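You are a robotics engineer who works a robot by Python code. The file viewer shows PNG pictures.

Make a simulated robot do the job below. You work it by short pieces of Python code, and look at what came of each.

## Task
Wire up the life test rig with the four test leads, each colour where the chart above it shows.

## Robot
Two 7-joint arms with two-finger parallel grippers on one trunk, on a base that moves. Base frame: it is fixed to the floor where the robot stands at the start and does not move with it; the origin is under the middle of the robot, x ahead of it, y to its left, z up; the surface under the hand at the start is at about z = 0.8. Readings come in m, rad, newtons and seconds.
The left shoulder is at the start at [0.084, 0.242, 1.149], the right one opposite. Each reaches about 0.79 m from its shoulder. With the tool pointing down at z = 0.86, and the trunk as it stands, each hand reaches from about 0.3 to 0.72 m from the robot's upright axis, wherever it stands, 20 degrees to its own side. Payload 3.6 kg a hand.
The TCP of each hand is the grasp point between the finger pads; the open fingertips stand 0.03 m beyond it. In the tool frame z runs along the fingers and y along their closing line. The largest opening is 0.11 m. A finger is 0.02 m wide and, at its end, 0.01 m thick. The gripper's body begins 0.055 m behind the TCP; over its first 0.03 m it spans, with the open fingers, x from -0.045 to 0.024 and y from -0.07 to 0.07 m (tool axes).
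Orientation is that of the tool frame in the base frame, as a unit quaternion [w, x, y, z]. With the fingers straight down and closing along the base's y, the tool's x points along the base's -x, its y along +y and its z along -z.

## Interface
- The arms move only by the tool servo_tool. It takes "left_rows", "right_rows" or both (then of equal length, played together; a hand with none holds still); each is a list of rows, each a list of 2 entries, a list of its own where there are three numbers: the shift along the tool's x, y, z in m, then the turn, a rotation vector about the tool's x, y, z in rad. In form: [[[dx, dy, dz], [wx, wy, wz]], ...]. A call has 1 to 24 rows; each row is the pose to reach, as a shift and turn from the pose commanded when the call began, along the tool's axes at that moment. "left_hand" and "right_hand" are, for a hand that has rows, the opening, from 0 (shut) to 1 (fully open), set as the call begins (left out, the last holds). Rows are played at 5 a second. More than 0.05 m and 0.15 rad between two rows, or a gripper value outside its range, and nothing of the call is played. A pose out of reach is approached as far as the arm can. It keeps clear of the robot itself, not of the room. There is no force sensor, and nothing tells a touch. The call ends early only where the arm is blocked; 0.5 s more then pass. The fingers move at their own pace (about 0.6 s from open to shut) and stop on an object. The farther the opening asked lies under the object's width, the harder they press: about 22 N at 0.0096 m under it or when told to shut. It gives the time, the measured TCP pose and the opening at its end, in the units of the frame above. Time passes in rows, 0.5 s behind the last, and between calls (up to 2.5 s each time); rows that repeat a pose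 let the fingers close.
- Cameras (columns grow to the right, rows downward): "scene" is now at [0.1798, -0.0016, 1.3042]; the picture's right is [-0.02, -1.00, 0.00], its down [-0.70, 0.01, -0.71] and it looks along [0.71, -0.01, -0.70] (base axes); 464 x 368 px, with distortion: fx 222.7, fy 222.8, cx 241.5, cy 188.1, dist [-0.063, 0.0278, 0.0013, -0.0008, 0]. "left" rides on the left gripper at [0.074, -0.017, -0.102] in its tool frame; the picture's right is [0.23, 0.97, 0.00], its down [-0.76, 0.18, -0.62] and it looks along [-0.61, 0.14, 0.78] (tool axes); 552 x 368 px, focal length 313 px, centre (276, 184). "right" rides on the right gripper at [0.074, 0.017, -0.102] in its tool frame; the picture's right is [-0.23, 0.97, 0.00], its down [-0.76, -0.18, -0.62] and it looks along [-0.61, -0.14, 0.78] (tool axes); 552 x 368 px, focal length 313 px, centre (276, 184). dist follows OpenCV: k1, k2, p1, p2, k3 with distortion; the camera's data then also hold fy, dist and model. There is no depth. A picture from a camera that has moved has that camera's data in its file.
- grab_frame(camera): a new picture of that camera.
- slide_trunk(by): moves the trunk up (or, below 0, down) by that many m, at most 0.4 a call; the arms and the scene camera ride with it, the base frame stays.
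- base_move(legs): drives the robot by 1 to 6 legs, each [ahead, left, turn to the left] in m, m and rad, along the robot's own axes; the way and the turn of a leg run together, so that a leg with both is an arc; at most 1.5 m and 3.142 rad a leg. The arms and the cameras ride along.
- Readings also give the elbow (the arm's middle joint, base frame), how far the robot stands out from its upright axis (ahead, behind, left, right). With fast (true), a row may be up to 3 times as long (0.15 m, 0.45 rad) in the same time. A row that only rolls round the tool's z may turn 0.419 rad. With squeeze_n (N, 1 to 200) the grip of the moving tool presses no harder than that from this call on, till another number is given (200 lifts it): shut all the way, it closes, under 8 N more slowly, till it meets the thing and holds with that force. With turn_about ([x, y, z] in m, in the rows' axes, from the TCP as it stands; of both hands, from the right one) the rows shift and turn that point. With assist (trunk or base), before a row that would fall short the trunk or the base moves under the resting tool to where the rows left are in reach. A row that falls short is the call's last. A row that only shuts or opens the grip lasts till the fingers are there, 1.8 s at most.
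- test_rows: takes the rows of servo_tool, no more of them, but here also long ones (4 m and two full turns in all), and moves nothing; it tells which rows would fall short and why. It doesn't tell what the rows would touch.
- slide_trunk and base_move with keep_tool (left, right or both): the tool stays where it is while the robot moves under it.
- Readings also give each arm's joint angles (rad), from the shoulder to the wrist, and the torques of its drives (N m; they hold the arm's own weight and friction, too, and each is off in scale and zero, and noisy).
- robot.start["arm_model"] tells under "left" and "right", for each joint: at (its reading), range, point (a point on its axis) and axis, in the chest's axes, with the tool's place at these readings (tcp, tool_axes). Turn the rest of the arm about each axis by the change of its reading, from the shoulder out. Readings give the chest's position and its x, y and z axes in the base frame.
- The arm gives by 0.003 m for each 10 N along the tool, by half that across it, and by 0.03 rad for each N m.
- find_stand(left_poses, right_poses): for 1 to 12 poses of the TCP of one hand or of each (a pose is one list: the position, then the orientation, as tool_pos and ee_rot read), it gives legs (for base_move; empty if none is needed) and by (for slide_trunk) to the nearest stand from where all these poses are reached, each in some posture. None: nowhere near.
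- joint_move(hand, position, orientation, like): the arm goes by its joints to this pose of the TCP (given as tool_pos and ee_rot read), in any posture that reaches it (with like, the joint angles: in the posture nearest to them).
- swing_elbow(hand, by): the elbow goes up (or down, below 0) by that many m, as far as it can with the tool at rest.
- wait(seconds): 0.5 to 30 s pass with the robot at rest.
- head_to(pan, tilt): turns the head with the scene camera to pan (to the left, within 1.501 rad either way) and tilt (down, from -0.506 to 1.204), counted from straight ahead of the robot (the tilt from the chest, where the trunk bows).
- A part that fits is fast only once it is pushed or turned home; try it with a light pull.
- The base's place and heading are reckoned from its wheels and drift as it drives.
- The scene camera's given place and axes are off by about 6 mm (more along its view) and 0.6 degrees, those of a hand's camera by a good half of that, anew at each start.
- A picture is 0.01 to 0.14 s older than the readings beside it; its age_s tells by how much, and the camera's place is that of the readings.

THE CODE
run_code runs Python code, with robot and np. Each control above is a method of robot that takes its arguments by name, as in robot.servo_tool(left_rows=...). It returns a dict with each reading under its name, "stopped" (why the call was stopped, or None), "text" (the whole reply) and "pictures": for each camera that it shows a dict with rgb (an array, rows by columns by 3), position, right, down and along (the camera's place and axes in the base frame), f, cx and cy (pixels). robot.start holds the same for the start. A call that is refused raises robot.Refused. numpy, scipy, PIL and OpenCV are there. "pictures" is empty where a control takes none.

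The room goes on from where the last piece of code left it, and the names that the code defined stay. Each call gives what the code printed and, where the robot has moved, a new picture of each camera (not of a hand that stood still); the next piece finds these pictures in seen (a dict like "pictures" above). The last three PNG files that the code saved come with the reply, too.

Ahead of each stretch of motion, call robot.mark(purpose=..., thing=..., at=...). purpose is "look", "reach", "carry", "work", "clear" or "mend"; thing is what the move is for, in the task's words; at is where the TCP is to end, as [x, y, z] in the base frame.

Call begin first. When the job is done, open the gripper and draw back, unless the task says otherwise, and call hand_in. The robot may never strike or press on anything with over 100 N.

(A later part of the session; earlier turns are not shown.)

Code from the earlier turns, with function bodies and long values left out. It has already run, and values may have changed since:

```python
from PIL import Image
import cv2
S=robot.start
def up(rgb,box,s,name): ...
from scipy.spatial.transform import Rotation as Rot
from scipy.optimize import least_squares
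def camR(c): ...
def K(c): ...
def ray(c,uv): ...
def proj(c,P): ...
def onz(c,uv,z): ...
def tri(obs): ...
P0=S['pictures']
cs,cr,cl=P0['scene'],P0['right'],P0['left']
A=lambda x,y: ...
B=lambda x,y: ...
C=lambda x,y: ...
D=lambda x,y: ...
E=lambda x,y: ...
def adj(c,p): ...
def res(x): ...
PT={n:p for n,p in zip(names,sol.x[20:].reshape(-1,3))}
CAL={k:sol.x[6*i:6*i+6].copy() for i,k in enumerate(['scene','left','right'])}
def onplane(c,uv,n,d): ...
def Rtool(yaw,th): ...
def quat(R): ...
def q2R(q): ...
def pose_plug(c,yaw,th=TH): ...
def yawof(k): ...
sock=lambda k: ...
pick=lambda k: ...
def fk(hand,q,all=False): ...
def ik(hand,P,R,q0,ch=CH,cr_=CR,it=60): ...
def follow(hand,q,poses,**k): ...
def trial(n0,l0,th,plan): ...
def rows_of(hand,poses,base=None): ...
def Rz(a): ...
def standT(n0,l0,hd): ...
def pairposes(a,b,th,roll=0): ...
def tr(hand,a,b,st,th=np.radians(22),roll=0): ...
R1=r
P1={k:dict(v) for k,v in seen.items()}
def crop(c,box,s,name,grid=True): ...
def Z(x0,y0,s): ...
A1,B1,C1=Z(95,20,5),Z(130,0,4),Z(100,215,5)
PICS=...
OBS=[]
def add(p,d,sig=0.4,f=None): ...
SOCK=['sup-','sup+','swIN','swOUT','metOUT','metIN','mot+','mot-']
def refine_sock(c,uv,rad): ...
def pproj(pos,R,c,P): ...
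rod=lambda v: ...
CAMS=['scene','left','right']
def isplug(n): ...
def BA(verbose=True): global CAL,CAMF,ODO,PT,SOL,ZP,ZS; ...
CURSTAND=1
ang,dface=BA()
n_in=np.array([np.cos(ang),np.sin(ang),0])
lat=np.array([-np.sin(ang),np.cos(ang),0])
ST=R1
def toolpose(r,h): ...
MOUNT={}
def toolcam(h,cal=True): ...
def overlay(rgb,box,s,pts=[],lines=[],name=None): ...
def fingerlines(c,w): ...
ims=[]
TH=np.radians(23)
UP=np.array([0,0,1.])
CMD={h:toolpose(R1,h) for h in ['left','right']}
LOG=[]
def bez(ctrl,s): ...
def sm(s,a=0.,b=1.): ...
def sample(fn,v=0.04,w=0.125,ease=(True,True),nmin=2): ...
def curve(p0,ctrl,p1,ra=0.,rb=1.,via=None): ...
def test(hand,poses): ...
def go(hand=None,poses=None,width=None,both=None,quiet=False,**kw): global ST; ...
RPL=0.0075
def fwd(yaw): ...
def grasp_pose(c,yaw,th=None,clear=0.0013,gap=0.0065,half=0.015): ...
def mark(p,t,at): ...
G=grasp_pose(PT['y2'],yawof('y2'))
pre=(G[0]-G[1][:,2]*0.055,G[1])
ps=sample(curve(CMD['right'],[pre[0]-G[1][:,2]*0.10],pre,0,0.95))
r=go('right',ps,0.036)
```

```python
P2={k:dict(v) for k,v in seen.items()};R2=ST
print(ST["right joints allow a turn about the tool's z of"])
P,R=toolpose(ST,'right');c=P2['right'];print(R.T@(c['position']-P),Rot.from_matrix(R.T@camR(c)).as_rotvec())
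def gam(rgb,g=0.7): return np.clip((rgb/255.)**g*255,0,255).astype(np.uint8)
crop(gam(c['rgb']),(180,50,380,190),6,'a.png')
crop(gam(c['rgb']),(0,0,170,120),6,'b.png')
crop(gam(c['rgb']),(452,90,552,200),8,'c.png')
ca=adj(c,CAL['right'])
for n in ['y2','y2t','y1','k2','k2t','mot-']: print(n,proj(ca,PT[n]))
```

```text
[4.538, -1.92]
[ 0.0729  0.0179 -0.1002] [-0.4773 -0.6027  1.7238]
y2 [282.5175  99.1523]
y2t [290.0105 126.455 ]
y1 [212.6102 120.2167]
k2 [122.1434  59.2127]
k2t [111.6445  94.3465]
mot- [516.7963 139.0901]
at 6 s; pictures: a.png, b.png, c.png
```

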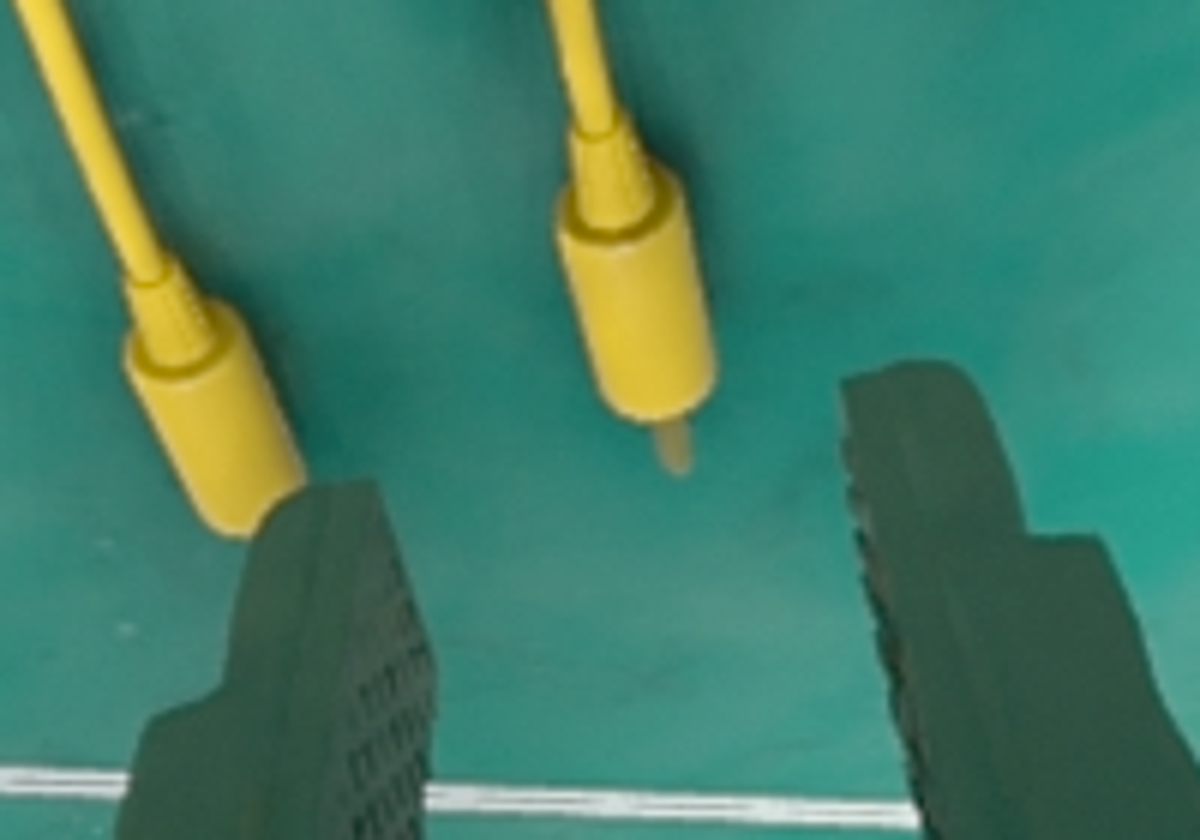

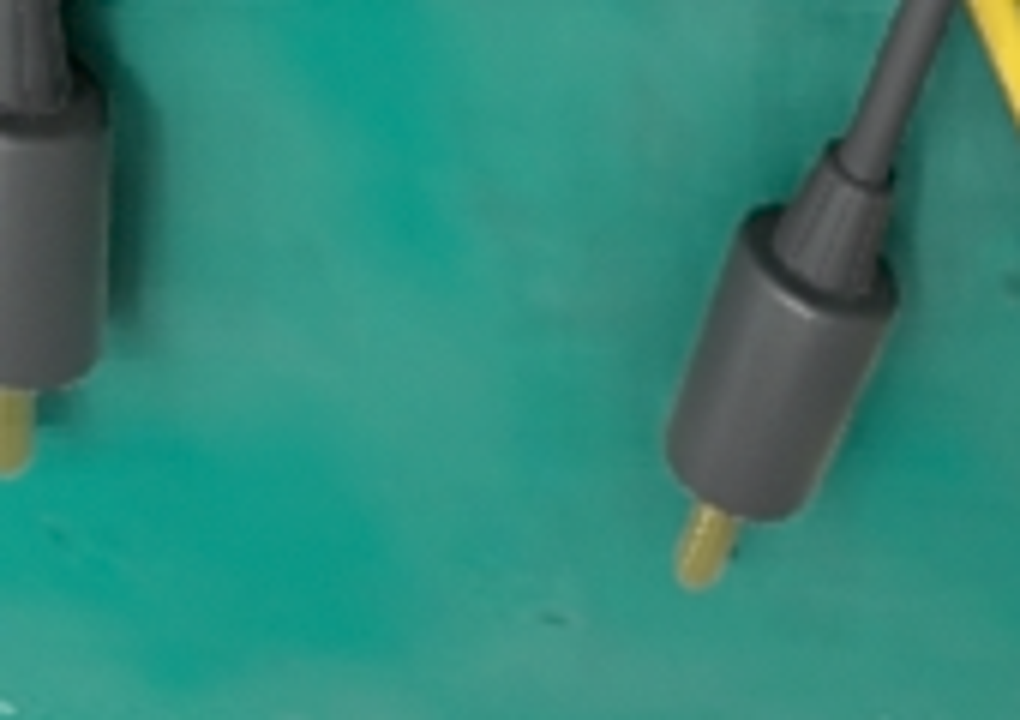

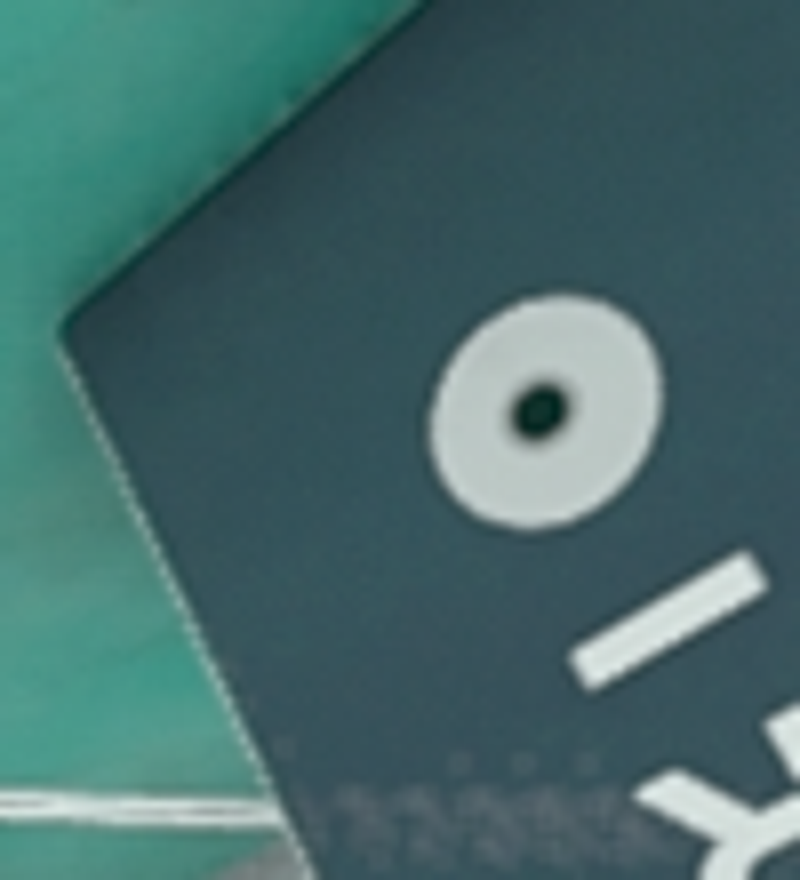

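```python
MIR=np.diag([1,-1,1.]);MIRC=np.diag([-1,1,1.])
rel=[]
for h,rr,c in [('left',S,P0['left']),('left',R1,P1['left']),('right',S,P0['right']),('right',R1,P1['right']),('right',R2,P2['right'])]:
    P,R=toolpose(rr,h);M=R.T@camR(c);rel.append(M if h=='right' else MIR@M@MIRC)
Rn=Rot.from_matrix(np.array(rel)).mean().as_matrix();print(Rn.T)
MOUNT={'right':(np.array([.0738,.017,-.1017]),Rn),'left':(np.array([.0738,-.017,-.1017]),MIR@Rn@MIRC)}
def mkcam(c,pos,R):
    c=dict(c);c['position']=pos;c['right'],c['down'],c['along']=R.T;return c
def avgcam(h,c,rr):
    P,R=toolpose(rr,h);p,M=MOUNT[h]
    R2=camR(c)@M.T;P2_=c['position']-R2@p
    Ra=Rot.from_matrix(np.array([R,R2])).mean().as_matrix();Pa=(P+P2_)/2
    return mkcam(c,Pa+Ra@p,Ra@M)
def cam2tool(h,c):
    t=toolcam(h);R=camR(c)@camR(t).T;return c['position']-R@t['position'],R
for p,h,c,rr in [('l0','left',cl,S),('r0','right',cr,S),('l1','left',P1['left'],R1),('r1','right',P1['right'],R1),('r2','right',P2['right'],R2)]:
    PICS[p]=dict(cam=h,c=avgcam(h,c,rr),stand=int(p[1]!='0'))
FING=[('right',.110,1,-1,Z(110,125,6)(372,116)),('right',.110,-1,-1,Z(110,125,6)(461,297)),('right',.110,1,1,Z(385,75,6)(97,128)),('right',.110,-1,1,Z(385,75,6)(92,347)),
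('right',.0359,1,-1,Z(180,50,6)(377,478)),('right',.0359,-1,-1,Z(180,50,6)(439,677)),('right',.0359,1,1,Z(180,50,6)(838,381)),
('left',.110,1,-1,Z(75,65,6)(477,125)),('left',.110,-1,-1,Z(75,65,6)(478,370)),('left',.110,1,1,Z(360,120,6)(192,106)),('left',.110,-1,1,Z(360,120,6)(98,287))]
def fingres(cal,g):
    r=[]
    for h,w,sx,sy,uv in FING:
        p,M=MOUNT[h];m=cal[h]
        r.append((pproj(p+M@m[:3],M@rod(m[3:]),dict(f=312.7,cx=276.,cy=184.),np.array([[sx*g[0],sy*(w/2+g[2]),g[1]]]))[0]-uv)/0.4)
    return np.r_[np.concatenate(r),(g[0]-.0095)/.001,(g[1]-.03)/.0004,g[2]/.0005]
f=lambda x:np.r_[fingres({'left':x[:6],'right':x[6:12]},x[12:]),x[:12]/np.tile([.002,.002,.003,.004,.004,.004],2)]
s=least_squares(f,np.r_[np.zeros(12),.0095,.03,0],x_scale=.01);print(s.x,s.fun)
crop(gam(P2['right']['rgb'],0.8),(0,100,552,260),2.5,'a.png')
```

```text
[[-0.2272  0.9738  0.0013]
 [-0.7618 -0.1769 -0.6231]
 [-0.6066 -0.1426  0.7821]]
[-0.0001  0.0021  0.0015 -0.0014  0.0011  0.0037 -0.0036 -0.0002 -0.0042  0.0014 -0.0003 -0.0003  0.0096  0.0301  0.0008] [-0.7252  0.7094  0.7316  0.5702 -0.0339 -0.0799  0.6448  1.0604 -0.5902  0.0577  0.667  -2.4676 -0.7353  0.0564 -0.3802  1.8588  0.4556 -2.2393  1.2336
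 -1.6637 -1.3827  2.1463  0.1476  0.2158  1.507  -0.0636  1.0623  0.5011 -0.3501  0.2836  0.9174 -1.7791 -0.0955 -1.4104  0.3592 -0.0697 -0.0745]
at 6 s; pictures: a.png
```

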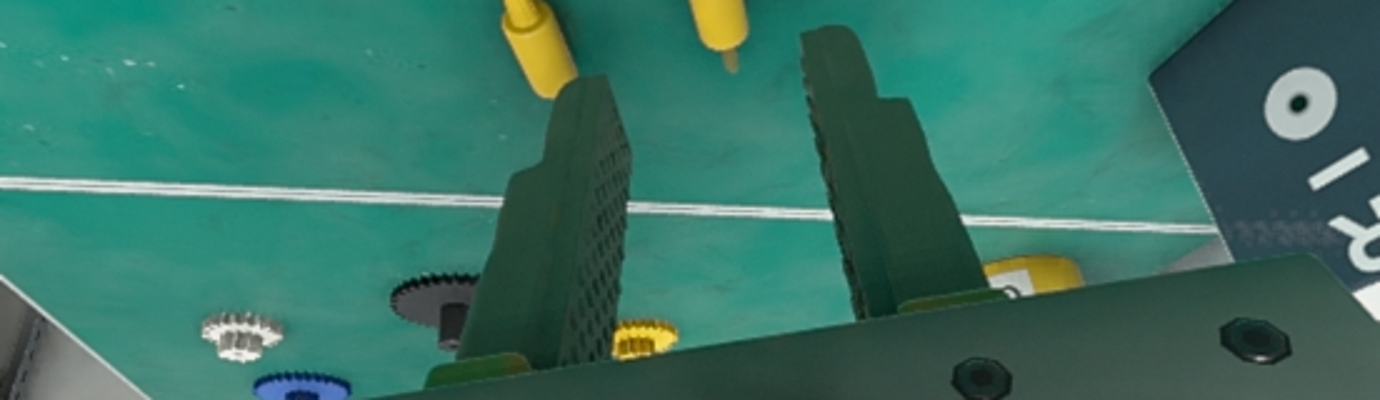

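```python
from scipy.spatial import ConvexHull
from scipy.ndimage import map_coordinates, gaussian_filter1d
SH=np.array([0.0073,0.028,0.016])  # body radius, body length, pin length
PHI=np.linspace(0,2*np.pi,48,endpoint=False)
def axis_of(p): return np.array([np.cos(p[3])*np.cos(p[4]),np.sin(p[3])*np.cos(p[4]),np.sin(p[4])])
def parts(p,sh):
    a=axis_of(p);u=np.cross(UP,a);u/=np.linalg.norm(u);v=np.cross(a,u);ring=np.cos(PHI)[:,None]*u+np.sin(PHI)[:,None]*v
    rb,L,Lp=sh;h=L/2;f=0.0008
    mk=lambda prof:np.vstack([p[:3]+a*s+ring*r for s,r in prof])
    return [mk([(-h,rb-f),(-h+f,rb),(h-f,rb),(h,rb-f)]),mk([(h,.002),(h+Lp-.002,.002),(h+Lp-.001,.00173),(h+Lp-.0003,.001),(h+Lp,.0001)]),mk([(-h,.005),(-h-.012,.0035),(-h-.02,.003)])]
def tipof(p,sh=None): sh=SH if sh is None else sh; return p[:3]+axis_of(p)*(sh[1]/2+sh[2])
def pp(c,X): return pproj(np.array(c['position']),camR(c),c,np.atleast_2d(X))
def sdist(H,pts): return (pts@H.equations[:,:2].T+H.equations[:,2]).max(1)
def hidden(c,X,tool):
    if tool is None: return np.zeros(len(X),bool)
    P,R,w=tool;t=np.linspace(0.3,0.995,140)[:,None,None];Q=((c['position']+(X-c['position'])*t)-P)@R
    ay=np.abs(Q[...,1])-w/2
    return ((np.abs(Q[...,0])<.0105)&(Q[...,2]<.0308)&(ay>-0.0003)&(ay<np.where(Q[...,2]>0.012,.011,.019))).any(0)
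def edges(c,p,sh,rng_=3,tool=None,thr=8):
    Xs=parts(p,sh);Us=[pp(c,X) for X in Xs];Hs=[ConvexHull(U) for U in Us];out=[]
    img=c['rgb'].astype(float)
    for k in (0,1):
        v=Hs[k].vertices;U=Us[k][np.r_[v,v[0]]];X=Xs[k][np.r_[v,v[0]]];L=np.r_[0,np.cumsum(np.linalg.norm(np.diff(U,axis=0),axis=1))]
        s=np.arange(0,L[-1],1.0 if k==0 else 0.7);I=lambda A,s:np.stack([np.interp(s%L[-1],L,A[:,j]) for j in range(A.shape[1])],1)
        u=I(U,s);x=I(X,s);tg=I(U,s+.4)-I(U,s-.4);tg/=np.linalg.norm(tg,axis=1)[:,None];nr=np.c_[tg[:,1],-tg[:,0]]
        ok=np.ones(len(s),bool)
        for j in range(3):
            if j!=k and not(k==1 and j==2): ok&=sdist(Hs[j],u)>1.8
        hd=hidden(c,x,tool);ok&=~(hd|np.roll(hd,1)|np.roll(hd,-1)|np.roll(hd,2)|np.roll(hd,-2))
        ok&=(u[:,0]>4)&(u[:,1]>4)&(u[:,0]<img.shape[1]-5)&(u[:,1]<img.shape[0]-5)
        rr=rng_ if k==0 else min(rng_,2.5)
        t=np.arange(-rr-1,rr+1.01,.1);E=[]
        for a,b in zip(u[ok],nr[ok]):
            q=a+t[:,None]*b;pr=np.stack([map_coordinates(img[...,j],[q[:,1],q[:,0]],order=1,mode='nearest') for j in range(3)],1)
            g=np.linalg.norm(gaussian_filter1d(pr,5,axis=0,order=1,mode='nearest'),axis=1)*10;g=g[10:-10];i=int(np.argmax(g*np.exp(-.5*(t[10:-10]/(1.5*rr))**2)))
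            while 0<i<len(g)-1 and max(g[i-1],g[i+1])>g[i]: i+=1 if g[i+1]>g[i-1] else -1
            if 0<i<len(g)-1 and g[i]>thr: E.append(a+b*t[10+i])
        out.append(np.array(E).reshape(-1,2))
    return out
def silres(c,p,sh,E,shift=(0,0)):
    Xs=parts(p,sh);return np.concatenate([sdist(ConvexHull(pp(c,Xs[k])+shift),E[k]) if len(E[k]) else np.zeros(0) for k in (0,1)])
def showplug(c,p,sh=None,E=None,half=36,s=6,extra=[]):
    sh=SH if sh is None else sh
    m=pp(c,p[:3]+axis_of(p)*.005)[0].round().astype(int);box=(m[0]-half,m[1]-half,m[0]+half,m[1]+half);L=[]
    for X in parts(p,sh)[:2]:
        U=pp(c,X);v=ConvexHull(U).vertices;L.append(U[np.r_[v,v[0]]])
    return overlay(gam(c['rgb'],.8),box,s,pts=([] if E is None else list(np.vstack(E)[::2])),lines=L+extra)
def sheet(ts,n,name):
    ts=list(ts)
    while len(ts)%n: ts.append(np.zeros_like(ts[0]))
    Image.fromarray(np.vstack([np.hstack(ts[i:i+n]) for i in range(0,len(ts),n)])).save(name)
def plug0(n): return np.r_[PT[n],yawof(n),0]
CAMF['r2']=adj(PICS['r2']['c'],CAL['right'])
items=[('r2','y2'),('r2','k2'),('r2','y1'),('r1','r2'),('r1','y2'),('r1','y1'),('r1','k1'),('r1','k2'),('r0','y1'),('r0','k1')]
TOOL={'r2':cam2tool('right',CAMF['r2'])+(0.0359,)}
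ini={('r2','y2'):Z(180,50,6)(637,288),('r2','k2'):Z(0,0,6)(782,365),('r2','y1'):Z(180,50,6)(215,420)}
pl=[plug0(n) for p,n in items]
for i,it in enumerate(items):
    if it in ini: pl[i][:3]=onz(CAMF[it[0]],ini[it],ZP)
sh=SH.copy()
for it_ in range(4):
    Es=[edges(CAMF[p],q,sh,[3,2.5,2,1.5][it_],TOOL.get(p)) for (p,n),q in zip(items,pl)]
    def mk(x): return [np.array([x[3+3*i],x[4+3*i],ZP,x[5+3*i],0]) for i in range(len(items))]
    f=lambda x:np.concatenate([silres(CAMF[p],q,x[:3],E) for (p,n),q,E in zip(items,mk(x),Es)])
    s=least_squares(f,np.r_[sh,np.concatenate([q[[0,1,3]] for q in pl])],x_scale=np.r_[[.001]*3,[.001,.001,.05]*len(items)],loss='soft_l1',f_scale=.3,diff_step=None);sh=s.x[:3];pl=mk(s.x)
    print(sh,np.sqrt(np.mean(s.fun**2)))
for it,q in zip(items,pl): print(it,q)
sheet([showplug(CAMF[p],q,sh,E,half=32,s=5) for (p,n),q,E in zip(items,pl,Es)],4,'a.png')
```

```text
[0.0065 0.0266 0.0159] 0.40576902281462446
[0.0065 0.0262 0.0159] 0.3436842799129483
[0.0064 0.0262 0.0159] 0.34501155597673366
[0.0065 0.0262 0.0159] 0.3446112788104029
('r2', 'y2') [ 0.5948 -0.2426  0.8039 -1.4111  0.    ]
('r2', 'k2') [ 0.5125 -0.2054  0.8039 -2.2517  0.    ]
('r2', 'y1') [ 0.5478 -0.2562  0.8039 -1.4673  0.    ]
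('r1', 'r2') [0.6384 0.0932 0.8039 1.6606 0.    ]
('r1', 'y2') [ 0.5932 -0.2418  0.8039 -1.4081  0.    ]
('r1', 'y1') [ 0.5464 -0.2552  0.8039 -1.4587  0.    ]
('r1', 'k1') [ 0.4617 -0.182   0.8039 -2.2203  0.    ]
('r1', 'k2') [ 0.5125 -0.2024  0.8039 -2.2344  0.    ]
('r0', 'y1') [ 0.5469 -0.2553  0.8039 -1.4611  0.    ]
('r0', 'k1') [ 0.4607 -0.183   0.8039 -2.2222  0.    ]
at 6 s; pictures: a.png
```

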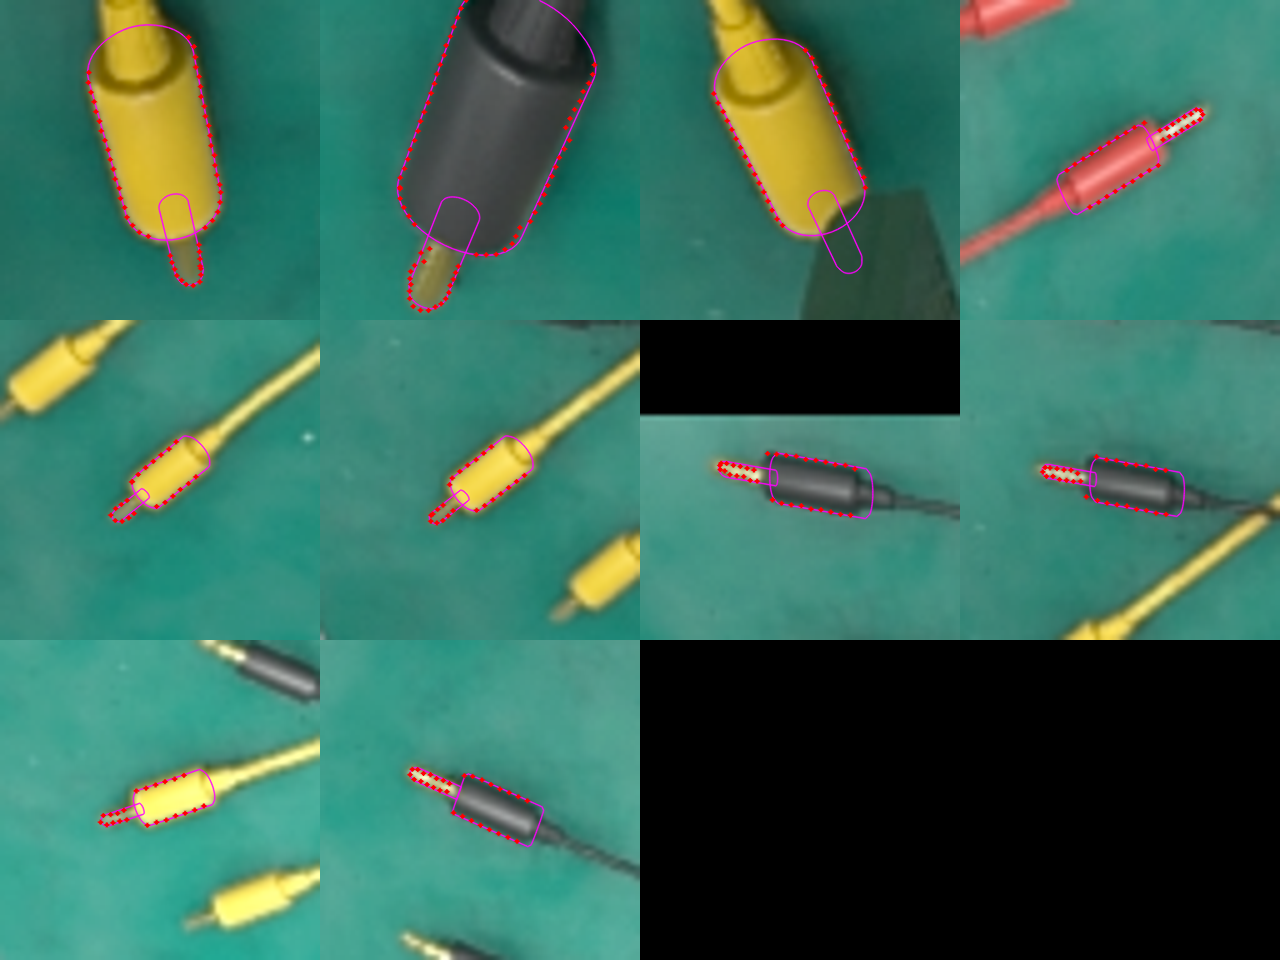

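```python
SH=np.array([.0065,.026,.016]);RPL=.0065
def setobs(p,n,uv,sig):
    OBS[:]=[o for o in OBS if not(o[0]==p and o[1]==n)];OBS.append([p,n,np.array(uv,float),sig])
for (p,n),q in zip(items,pl):
    if n[0]=='k' and p!='r2': continue
    setobs(p,n,pp(CAMF[p],q[:3])[0],0.3)
    if (p,n)!=('r2','y1'): setobs(p,n+'t',pp(CAMF[p],tipof(q,sh))[0],0.4)
def fit_ring(c,P,rr=0.008,iters=3,tool=None,rng_=3,mask=None):
    # outline of a socket's ring; gives the centre on the face plane and its radius
    img=c['rgb'].astype(float).mean(2);P=np.array(P,float);ph=np.linspace(0,2*np.pi,60,endpoint=False);ring=np.cos(ph)[:,None]*lat+np.sin(ph)[:,None]*UP
    for it in range(iters):
        X=P+rr*ring;u=pp(c,X);tg=np.roll(u,-1,0)-np.roll(u,1,0);nr=np.c_[tg[:,1],-tg[:,0]];nr/=np.linalg.norm(nr,axis=1)[:,None]
        if ((u-u.mean(0))*nr).sum()<0: nr=-nr
        hd=hidden(c,X,tool)
        if mask is not None: hd=hd|mask(u)
        hd=hd|np.roll(hd,1)|np.roll(hd,-1);t=np.arange(-rng_-1,rng_+1.01,.1);E=[]
        for a,b in zip(u[~hd],nr[~hd]):
            q=a+t[:,None]*b;g=-gaussian_filter1d(map_coordinates(img,[q[:,1],q[:,0]],order=1,mode='nearest'),5,order=1,mode='nearest')[10:-10]*10;i=int(np.argmax(g))
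            if 0<i<len(g)-1 and g[i]>10: E.append(a+b*t[10+i])
        E=np.array(E);Q=np.array([onplane(c,e,n_in,P@n_in) for e in E]);xy=np.c_[Q@lat,Q[:,2]]
        s=least_squares(lambda x:(np.linalg.norm(xy-x[:2],axis=1)-x[2])*1e3,[P@lat,P[2],rr],x_scale=1e-3,loss='soft_l1',f_scale=.15)
        P=n_in*(P@n_in)+lat*s.x[0]+UP*s.x[1];rr=s.x[2]
    return P,rr,E,np.sqrt(np.mean(s.fun**2))
c=CAMF['r2'];Pm,rr,E_,rms=fit_ring(c,onplane(c,Z(452,90,8)(541,411),n_in,dface));print(Pm,rr,rms,pp(c,Pm),Z(452,90,8)(540,411))
setobs('r2','mot-',pp(c,Pm)[0],0.2)
for p,uv in [('r2',Z(452,90,8)(58,331)),('r0',C(213,800)),('r1',B1(331,702)),('s0',A(976,888)),('s1',A1(1175,866))]: setobs(p,'motBR',uv,0.6)
import inspect
def BA(verbose=True,last=4):
    global CAL,PT,CAMF,ZP,ZS,SOL,ODO,ang,dface,n_in,lat,FG
    pics=list(PICS);names=sorted({o[1] for o in OBS},key=lambda n:(n not in SOCK,n))
    names=[n for n in names if n in SOCK or isplug(n) or sum(o[1]==n for o in OBS)>1]
    ni={n:i for i,n in enumerate(names)}
    X0=np.array([PT[n] if n in PT else (tri([(PICS[o[0]]['c'],o[2]) for o in OBS if o[1]==n])[0] if sum(o[1]==n for o in OBS)>1 else [onz(PICS[o[0]]['c'],o[2],ZP) for o in OBS if o[1]==n][0]) for n in names])
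    byp={p:[o for o in OBS if o[0]==p and o[1] in ni] for p in pics}
    idx={p:np.array([ni[o[1]] for o in byp[p]],int) for p in pics};uv={p:np.array([o[2] for o in byp[p]]).reshape(-1,2) for p in pics};sg={p:np.array([o[3] for o in byp[p]]).reshape(-1,1) for p in pics}
    RR={p:camR(PICS[p]['c']) for p in pics}
    stands=sorted({PICS[p]['stand'] for p in pics}-{CURSTAND});ns=len(stands)
    o1=25;o2=o1+3*ns;o3=o2+6*len(pics)
    def campose(x,i,p):
        d=PICS[p];m=x[6*CAMS.index(d['cam']):][:6];e=x[o2+6*i:][:6];pos=np.array(d['c']['position'])
        piv=pos if d['cam']=='scene' else pos-RR[p]@MOUNT[d['cam']][1].T@MOUNT[d['cam']][0]
        Q=rod(e[3:]);pos=piv+Q@(pos+RR[p]@m[:3]-piv)+e[:3];R=Q@RR[p]@rod(m[3:])
        if d['stand']!=CURSTAND:
            od=x[o1+3*stands.index(d['stand']):][:3];Q=rod([0,0,od[2]]);pos=Q@pos+[od[0],od[1],0];R=Q@R
        return pos,R
    pl=np.array([ni[n] for n in names if isplug(n)]);pls=np.array([0.001 if names[i].endswith('t') else 0.0003 for i in pl])
    prs=np.array([(ni[n],ni[n+'t']) for n in names if isplug(n) and n+'t' in ni]);tb=np.array([ni[n] for n in names if n.startswith('tb')],int)
    psg=np.concatenate([[.0005]*3+[.0015]*3 for p in pics])
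    def res(x,split=False):
        X=x[o3:].reshape(-1,3);r=[]
        for i,p in enumerate(pics):
            pos,R=campose(x,i,p);r.append(((pproj(pos,R,PICS[p]['c'],X[idx[p]])-uv[p])/sg[p]).ravel())
        if split: return r
        nn=np.array([np.cos(x[20]),np.sin(x[20]),0]);Sx=X[:8];sp=[np.linalg.norm(X[ni[SOCK[2*k]]]-X[ni[SOCK[2*k+1]]]) for k in range(4)]
        r+=[(X[pl,2]-x[18])/pls,(Sx[:,2]-x[19])/0.0002,(Sx@nn-x[21])/0.0003,(np.array(sp)-np.mean(sp))/0.0001,(X[tb,2]-x[18]+RPL)/.0002,(np.linalg.norm(X[prs[:,0]]-X[prs[:,1]],axis=1)-.029)/.0006]
        r+=[x[:18]/np.array([.003,.003,.005,.006,.006,.006]+[.002,.002,.003,.004,.004,.004]*2),x[o1:o2]/0.01,x[o2:o3]/psg,fingres({'left':x[6:12],'right':x[12:18]},x[22:25])]
        return np.concatenate(r)
    x0=np.r_[np.concatenate([CAL[k] for k in CAMS]),ZP,ZS,ang,dface,.0096,.03,.0005,np.zeros(o3-o1),X0.ravel()]
    s=least_squares(res,x0,x_scale=0.01,loss='soft_l1',f_scale=2.0,max_nfev=30);SOL=s;x=s.x
    sd=np.sqrt(np.diag(np.linalg.pinv(s.jac.T@s.jac)))
    CAL={k:x[6*i:6*i+6].copy() for i,k in enumerate(CAMS)};PT.update({n:p for n,p in zip(names,x[o3:].reshape(-1,3))})
    for i,p in enumerate(pics): CAMF[p]=mkcam(PICS[p]['c'],*campose(x,i,p))
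    ZP,ZS,ang,dface=x[18:22];ODO=x[o1:o2];FG=x[22:25]
    n_in=fwd(ang);lat=np.cross(UP,n_in)
    if verbose:
        print('cost',round(s.cost,1),'n',len(s.fun)-len(x));print('cal',x[:18].reshape(3,6),'\nsd',sd[:18].reshape(3,6));print('zp,zs,ang,n,fing',x[18:25],sd[18:25],'odo',x[o1:o2])
        for i,(p,r) in enumerate(zip(pics,res(x,True))):
            bad=[(byp[p][j//2][1],round(float(r[j]),1)) for j in np.where(np.abs(r)>3)[0]]
            if bad or i>=len(pics)-last: print(p,round(float(np.sqrt(np.mean(r**2))),2),x[o2+6*i:][:6],bad)
BA()
for n in PT: print(n,PT[n],round(PT[n]@n_in,4),round(PT[n]@lat,4))
print(cam2tool('right',CAMF['r2'])[0],CMD['right'][0],R2['right_tool_pos'])
```

```text
[ 0.7419 -0.2638  0.8375] 0.009195046446564804 0.0674317896338198 [[519.1534 141.0706]] (519.0, 140.875)
cost 60.3 n 197
cal [[-0.0008 -0.0041  0.0058  0.0005  0.0101  0.005 ]
 [ 0.0003  0.0025  0.0014  0.001  -0.0009  0.0013]
 [-0.004  -0.0003 -0.0045  0.0002  0.0021 -0.0006]] 
sd [[0.0015 0.0016 0.0009 0.0025 0.0024 0.0017]
 [0.0004 0.0005 0.0006 0.0023 0.002  0.0015]
 [0.0003 0.0004 0.0006 0.0018 0.0017 0.0013]]
zp,zs,ang,n,fing [ 0.805   0.8382 -0.2665  0.7839  0.0096  0.0301  0.0008] [0.001  0.001  0.0019 0.001  0.0001 0.0004 0.0002] odo [-0.0014 -0.0008 -0.0006]
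s1 0.54 [-0.     -0.      0.0001 -0.0004 -0.0002  0.0001] []
l1 0.5 [ 0.     -0.0001  0.0002 -0.0002 -0.0003  0.0001] []
r1 0.49 [-0.      0.0001  0.0007  0.0004 -0.0006 -0.    ] []
r2 0.25 [ 0.     -0.0001 -0.0003  0.      0.0004 -0.0002] []
mot- [ 0.7405 -0.2648  0.8383] 0.784 -0.0604
mot+ [ 0.7572 -0.2028  0.8382] 0.7839 0.0038
metIN [ 0.785  -0.1009  0.8382] 0.7839 0.1094
metOUT [ 0.8019 -0.039   0.8382] 0.7839 0.1736
swOUT [0.8285 0.0582 0.8382] 0.784 0.2743
swIN [0.8455 0.1201 0.8383] 0.784 0.3385
r1 [0.5825 0.0817 0.805 ] 0.5405 0.2322
r2 [0.6389 0.0925 0.8049] 0.592 0.2575
r1t [0.5849 0.1109 0.8048] 0.5351 0.261
r2t [0.6367 0.1216 0.8045] 0.5822 0.285
u1 [0.575  0.3083 0.805 ] 0.4736 0.4488
u2 [0.62   0.2833 0.8051] 0.5235 0.4365
u1t [0.589  0.3334 0.8045] 0.4804 0.4767
u2t [0.6342 0.3081 0.8044] 0.5307 0.4642
k1t [ 0.4428 -0.2076  0.8049] 0.4819 -0.0837
k2t [ 0.4929 -0.2276  0.8052] 0.5354 -0.0898
y1t [ 0.5496 -0.285   0.8048] 0.6052 -0.1302
y2t [ 0.5976 -0.2711  0.8051] 0.6479 -0.1042
y1 [ 0.5462 -0.2562  0.805 ] 0.5944 -0.1033
y2 [ 0.593  -0.2428  0.805 ] 0.636 -0.0781
k1 [ 0.46   -0.1847  0.8051] 0.4924 -0.0571
k2 [ 0.5109 -0.2053  0.805 ] 0.5469 -0.0635
sup- [0.8929 0.2941 0.8383] 0.7839 0.5189
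sup+ [0.876  0.2322 0.8383] 0.7839 0.4547
motBR [ 0.733  -0.3012  0.7998] 0.7865 -0.0976
[ 0.5853 -0.2093  0.8802] [ 0.5872 -0.2092  0.8799] [0.5847, -0.2087, 0.881]
at 6 s; pictures: none, as the robot has not moved
```

```python
def grasp_pose(c,yaw,th=None,clear=0.001,gap=0.005,half=0.013):
    th=TH if th is None else th
    drop=0.01*np.sin(th)+0.03*np.cos(th);front=0.01*np.cos(th)+0.03*np.sin(th)
    return np.array(c)+fwd(yaw)*(half-gap-front)+UP*(-RPL+clear+drop),Rtool(yaw,th)
def rebase(h,pose):
    print('rebase',np.round((pose[0]-CMD[h][0])*1e3,1),np.round(Rot.from_matrix(pose[1]@CMD[h][1].T).as_rotvec(),4));CMD[h]=(pose[0].copy(),pose[1].copy())
def line(p0,p1,v=0.02,w=0.1,**k): return sample(curve(p0,[],p1),v=v,w=w,**k)
rebase('right',cam2tool('right',CAMF['r2']))
G=grasp_pose(PT['y2'],-1.41);print(G[0])
mark('reach','yellow test lead',G[0])
go('right',line(CMD['right'],G,v=0.022))
r=go('right',[G],0.0);print(r['text'])
```

```text
rebase [-1.9 -0.1  0.3] [ 0.0043  0.0012 -0.0014]
[ 0.5909 -0.23    0.831 ]
right t 7.4 rows 5 pos [ 0.5903 -0.2301  0.8314] err mm [-0.6 -0.1  0.4] rot [-0.0028 -0.0008 -0.0003] w 0.0359 q [1.691, 0.703, -1.948, 1.791, -2.564, 1.749, -1.326] tq [21.4, 1.55, 4.38, 0.45, -0.23, 0.09, 0.02]
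right t 8.0 rows 1 pos [ 0.5904 -0.2301  0.8314] err mm [-0.5 -0.1  0.4] rot [-0.0028 -0.0008 -0.0003] w 0.0117 q [1.691, 0.703, -1.948, 1.791, -2.562, 1.747, -1.326] tq [21.0, 0.8, 4.32, 0.25, -0.01, 0.13, 0.01]
t: 8.0
left_tool_pos: [0.6815, 0.2398, 1.1767]
left_ee_rot: [-0.002, 0.13, 0.992, -0.001]
left_width: 0.1102
left_joint angles: [2.388, 0.71, -1.745, 1.651, 2.861, -2.222, 1.742]
left_joint torques: [11.38, -1.65, 5.58, -4.1, 0.07, 0.04, 0.08]
left_elbow: [0.5577, 0.4923, 1.2964]
right_tool_pos: [0.5904, -0.2301, 0.8314]
right_ee_rot: [0.153, 0.635, 0.746, -0.13]
right_width: 0.0117
right_joint angles: [1.691, 0.703, -1.948, 1.791, -2.562, 1.747, -1.326]
right_joint torques: [21.0, 0.8, 4.32, 0.25, -0.01, 0.13, 0.01]
right_elbow: [0.3857, -0.3369, 1.1206]
right joints allow a turn about the tool's z of: [4.538, -1.92]
trunk travel left (down, up): [-0.266, 0.497]
robot x, y, heading: [0.1649, 0.1575, -0.263]
stands out: [0.562, 0.312, 0.494, 0.496]
chest position: [0.23, 0.1408, 1.1514]
chest axes: [[0.95, -0.2538, -0.1817], [0.2581, 0.9661, 0.0], [0.1755, -0.0469, 0.9834]]
head pan, tilt: [-0.019, 0.782]
at 8 s; pictures: scene, right
```

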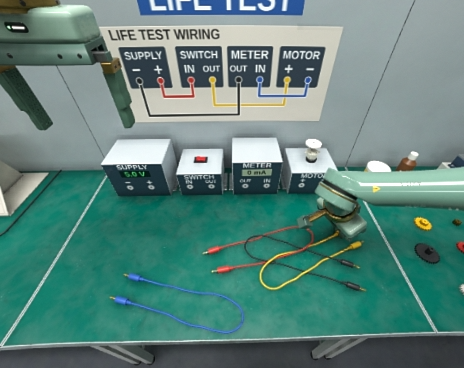

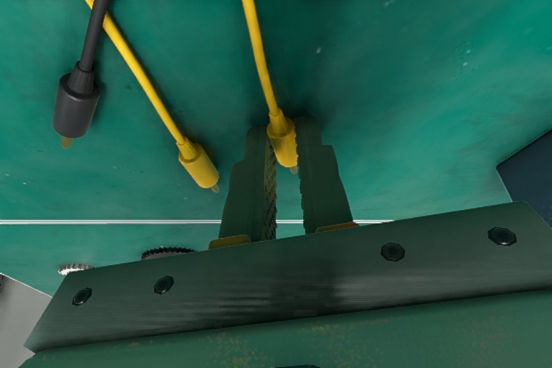

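```python
def newpic(name,h,c=None,rr=None):
    c=dict(c or seen[h]);rr=rr or ST
    if h!='scene': c=avgcam(h,c,rr)
    PICS[name]=dict(cam=h,c=c,stand=CURSTAND);CAMF[name]=adj(c,CAL[h])
    if h!='scene': TOOL[name]=cam2tool(h,CAMF[name])+(rr[h+'_width']+2*FG[2],)
    return CAMF[name]
def fitplug(pic,q,free=(0,1,3),prior=None,rngs=(4,3,2,1.5),tool='auto'):
    c=CAMF[pic];q=np.array(q,float);free=list(free);tl=TOOL.get(pic) if isinstance(tool,str) else tool
    for rg in rngs:
        E=edges(c,q,SH,rg,tl)
        def mk(x): p=q.copy();p[free]=x;return p
        f=lambda x:np.r_[silres(c,mk(x),SH,E)/0.3,prior(mk(x)) if prior else []]
        s=least_squares(f,q[free],x_scale=np.array([.001,.001,.001,.05,.05])[free],loss='soft_l1',f_scale=1.5);q=mk(s.x)
    return q,E,np.sqrt(np.mean(s.fun**2))*.3,np.sqrt(np.diag(np.linalg.pinv(s.jac.T@s.jac)))
c=newpic('r3','right');ts=[]
for n,yw in [('y2',-1.41),('k2',-2.245),('y1',-1.465)]:
    q,E_,rms,sd=fitplug('r3',np.r_[PT[n],yw,0]);print(n,q,rms,q[:3]-PT[n]);ts.append(showplug(c,q,E=E_,half=45,s=5))
    if n!='y2': setobs('r3',n,pp(c,q[:3])[0],.3);setobs('r3',n+'t',pp(c,tipof(q))[0],.4)
    q,E_,rms,sd=fitplug('r3',q,free=(0,1,2,3));print('  free z',q,rms,sd)
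sheet(ts,3,'a.png')
crop(gam(c['rgb'],.6),(230,95,340,205),10,'b.png')
```

```text
y2 [ 0.594  -0.2428  0.805  -1.4072  0.    ] 0.3497899959796963 [ 0.001 -0.     0.   ]
  free z [ 0.5939 -0.2407  0.8064 -1.4081  0.    ] 0.26451147825591365 [0.     0.0004 0.0003 0.0017]
k2 [ 0.5124 -0.2047  0.805  -2.2584  0.    ] 0.4171738536345117 [0.0015 0.0006 0.    ]
  free z [ 0.5112 -0.206   0.8037 -2.256   0.    ] 0.39636022473986326 [0.0001 0.0002 0.0001 0.0009]
y1 [ 0.5478 -0.2557  0.805  -1.4684  0.    ] 0.2126421842124396 [0.0016 0.0005 0.    ]
  free z [ 0.5482 -0.254   0.8061 -1.468   0.    ] 0.13144018253908094 [0.0001 0.0004 0.0002 0.0025]
at 8 s; pictures: a.png, b.png
```

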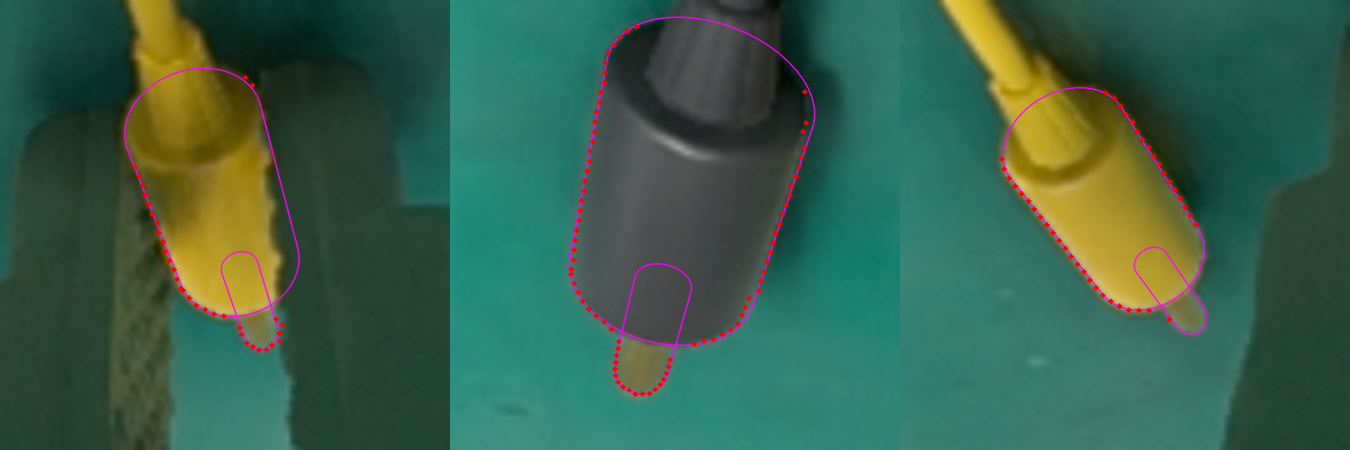

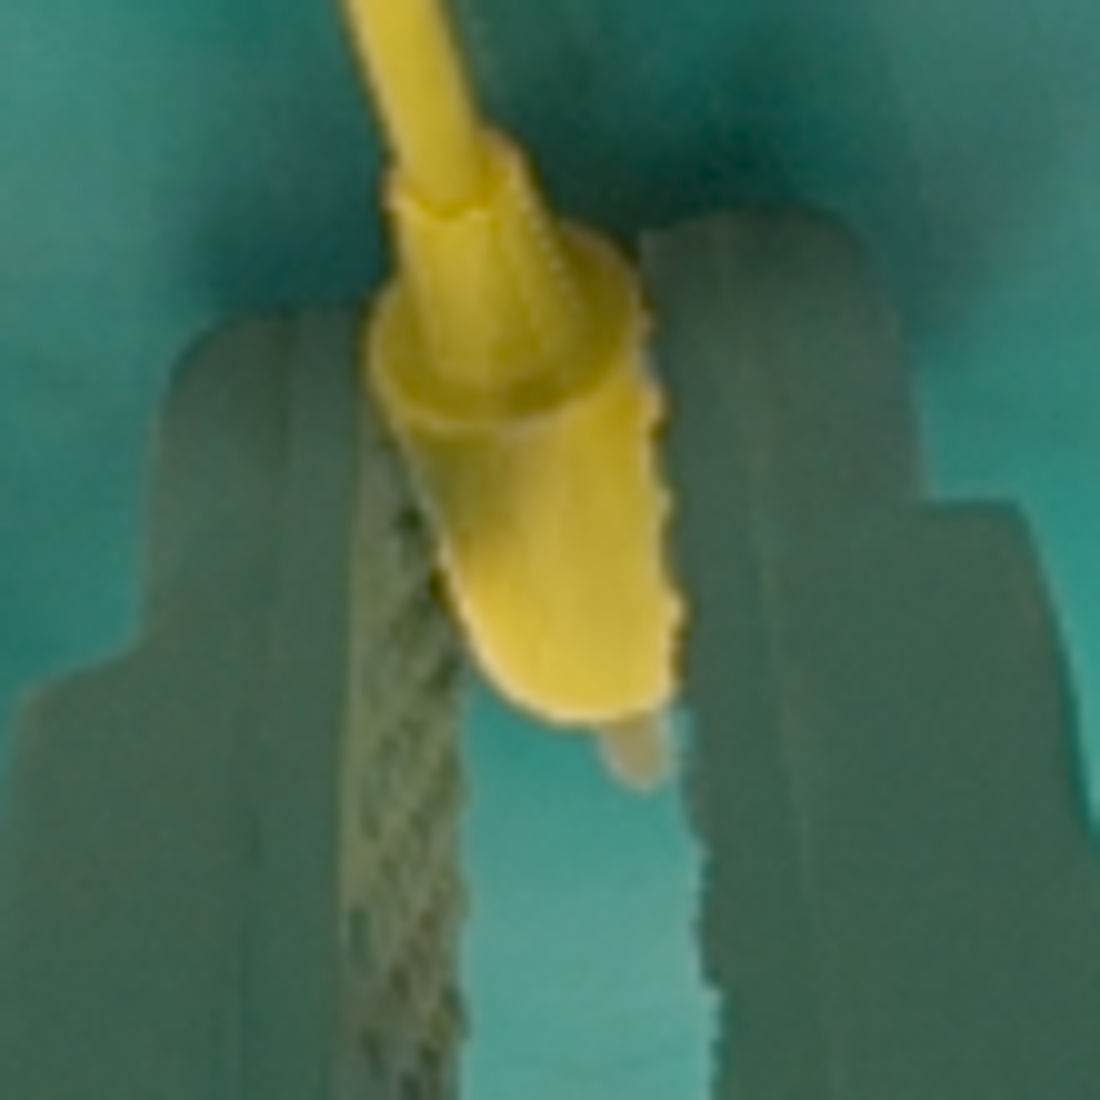

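```python
FING.append(('right',.0117,1,1,Z(230,95,10)(641,232)))
BA(last=2)
TOOL['r3']=cam2tool('right',CAMF['r3'])+(0.0117+2*FG[2]-0.0008,)
q,E_,rms,sd=fitplug('r3',np.r_[PT['y2'],-1.41,0]);print(q,rms)
def intool(pic,q):
    P,R,_=TOOL[pic];return R.T@(q[:3]-P),R.T@axis_of(q),R.T@(tipof(q)-P)
print(intool('r3',q),np.sin(TH),np.cos(TH))
HOLD={'right':intool('r3',q)}
Image.fromarray(showplug(CAMF['r3'],q,E=E_,half=40,s=10)).save('a.png')
def pose_for(h,tip,roll=0,yaw=None,axis=None):
    c_,a_,t_=HOLD[h]
    a=n_in if axis is None else axis
    y_=np.array([0,1.,0]);y_=y_-a_*(y_@a_);y_/=np.linalg.norm(y_)
    Y=rod(a*roll)@np.cross(UP,a);Y/=np.linalg.norm(Y)
    R=np.array([a,Y,np.cross(a,Y)]).T@np.array([a_,y_,np.cross(a_,y_)])
    return tip-R@t_,R
rebase('right',TOOL['r3'][:2])
pre=pose_for('right',PT['mot+']-n_in*0.02);print(pre)
p0=CMD['right']
ps=sample(curve(p0,[p0[0]+UP*0.06,pre[0]-n_in*0.05+UP*0.02],pre,0.08,0.92),v=0.025,w=0.11);print(len(ps),test('right',ps))
```

```text
cost 64.3 n 207
cal [[-0.0009 -0.0041  0.0059  0.0009  0.0099  0.0047]
 [ 0.0002  0.0024  0.0014  0.0003 -0.0004  0.0011]
 [-0.004  -0.0003 -0.0044 -0.0001  0.0027 -0.0006]] 
sd [[0.0015 0.0016 0.0008 0.0025 0.0024 0.0017]
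 [0.0003 0.0005 0.0005 0.0023 0.0019 0.0015]
 [0.0003 0.0004 0.0005 0.0017 0.0017 0.0013]]
zp,zs,ang,n,fing [ 0.8048  0.8383 -0.2661  0.7844  0.0097  0.0301  0.0008] [0.0008 0.0009 0.0019 0.0009 0.0001 0.0004 0.0001] odo [-0.0012 -0.001  -0.0005]
r2 0.41 [ 0.0005  0.0001 -0.0004  0.0001 -0.     -0.0004] []
r3 0.34 [-0.0007 -0.0002  0.0001  0.0001  0.0003  0.0002] []
[ 0.5934 -0.2434  0.8048 -1.4159  0.    ] 0.1654094008869097
(array([-0.0027, -0.    ,  0.0298]), array([-0.9192, -0.0058,  0.3938]), array([-0.0293, -0.0002,  0.0413])) 0.39073112848927377 0.9205048534524404
rebase [0.2 0.6 0.2] [-0.0033 -0.0008 -0.0001]
(array([ 0.6967, -0.1861,  0.8646]), array([[-0.8882,  0.2574,  0.3806],
       [ 0.2366,  0.9663, -0.1014],
       [-0.3938,  0.    , -0.9192]]))
14 every row is in reach
at 8 s; pictures: scene, a.png
```

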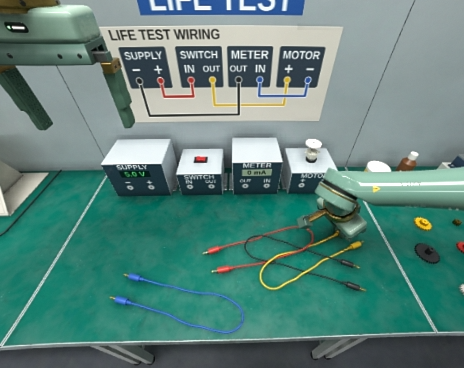

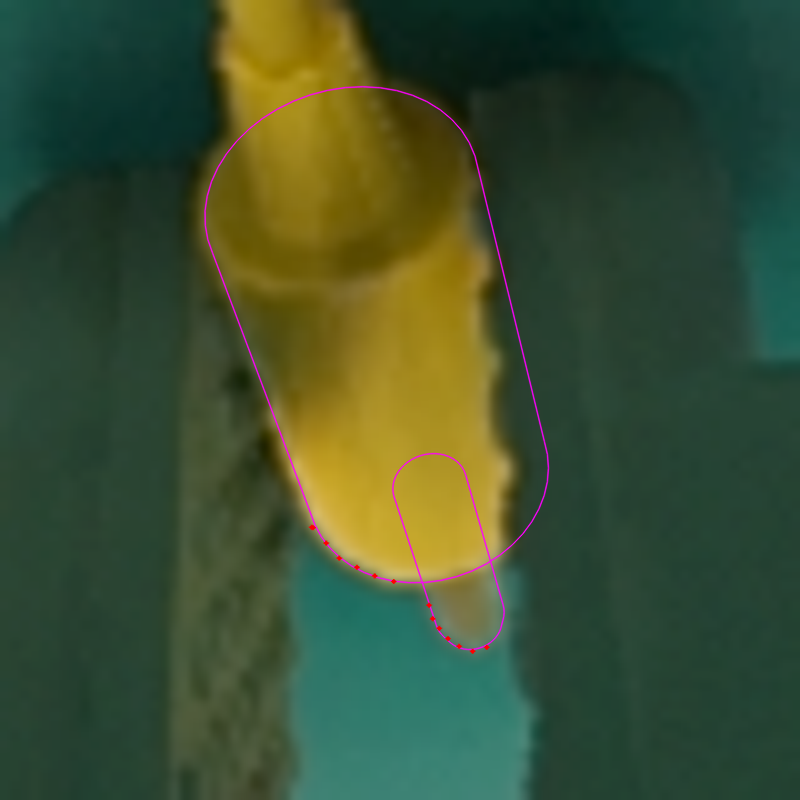

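```python
mark('carry','yellow test lead',pose_for('right',PT['mot+']+n_in*0.016)[0])
r=go('right',ps)
```

```text
right t 11.2 rows 14 pos [ 0.6978 -0.1878  0.8648] err mm [ 1.1 -1.7  0.2] rot [-0.0018  0.0031  0.002 ] w 0.0117 q [1.761, 0.634, -1.927, 1.613, -2.3, 1.201, -2.32] tq [24.28, 0.36, 5.42, -0.1, -0.22, -0.1, -0.04]
at 11 s; pictures: scene, right
```

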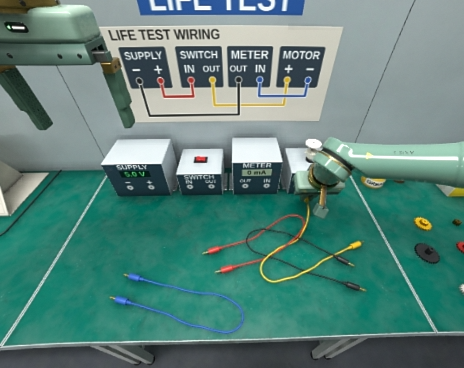

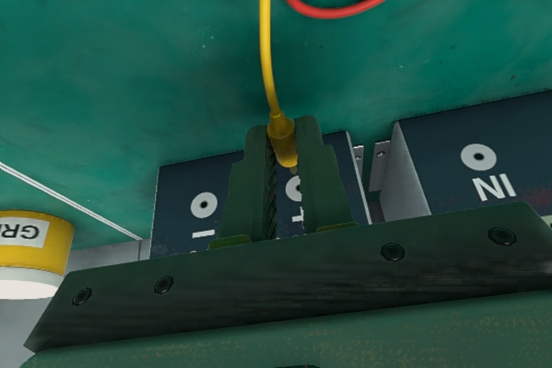

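```python
c=newpic('r4','right')
RR_=0.009
def rings(pic,names,sig=0.15,show=True,mask=None):
    c=CAMF[pic];ts=[];P,R,w=TOOL[pic]
    for n in names:
        Pm,rr,E_,rms=fit_ring(c,PT[n],RR_,tool=(P,R,w-0.0008),rng_=3.5,mask=mask)
        print(n,'d mm',np.round((Pm-PT[n])@np.array([lat,UP]).T*1e3,2),'r',round(rr*1e3,2),'rms',round(rms,3),len(E_))
        u=pp(c,Pm)[0];setobs(pic,n,u,sig if len(E_)>45 else 0.4);m=u.round().astype(int)
        ts.append(overlay(gam(c['rgb'],.8),(m[0]-30,m[1]-30,m[0]+30,m[1]+30),7,pts=list(E_)+[u]))
    return ts
ts=rings('r4',['mot-','metIN','mot+'])
sheet(ts,3,'a.png')
crop(gam(c['rgb'],.6),(230,95,340,215),9,'b.png')
```

```text
mot- d mm [-0.07  1.02] r 9.2 rms 0.076 41
metIN d mm [0.03 0.79] r 9.17 rms 0.052 60
mot+ d mm [-0.14  1.07] r 9.26 rms 0.052 26
at 11 s; pictures: a.png, b.png
```

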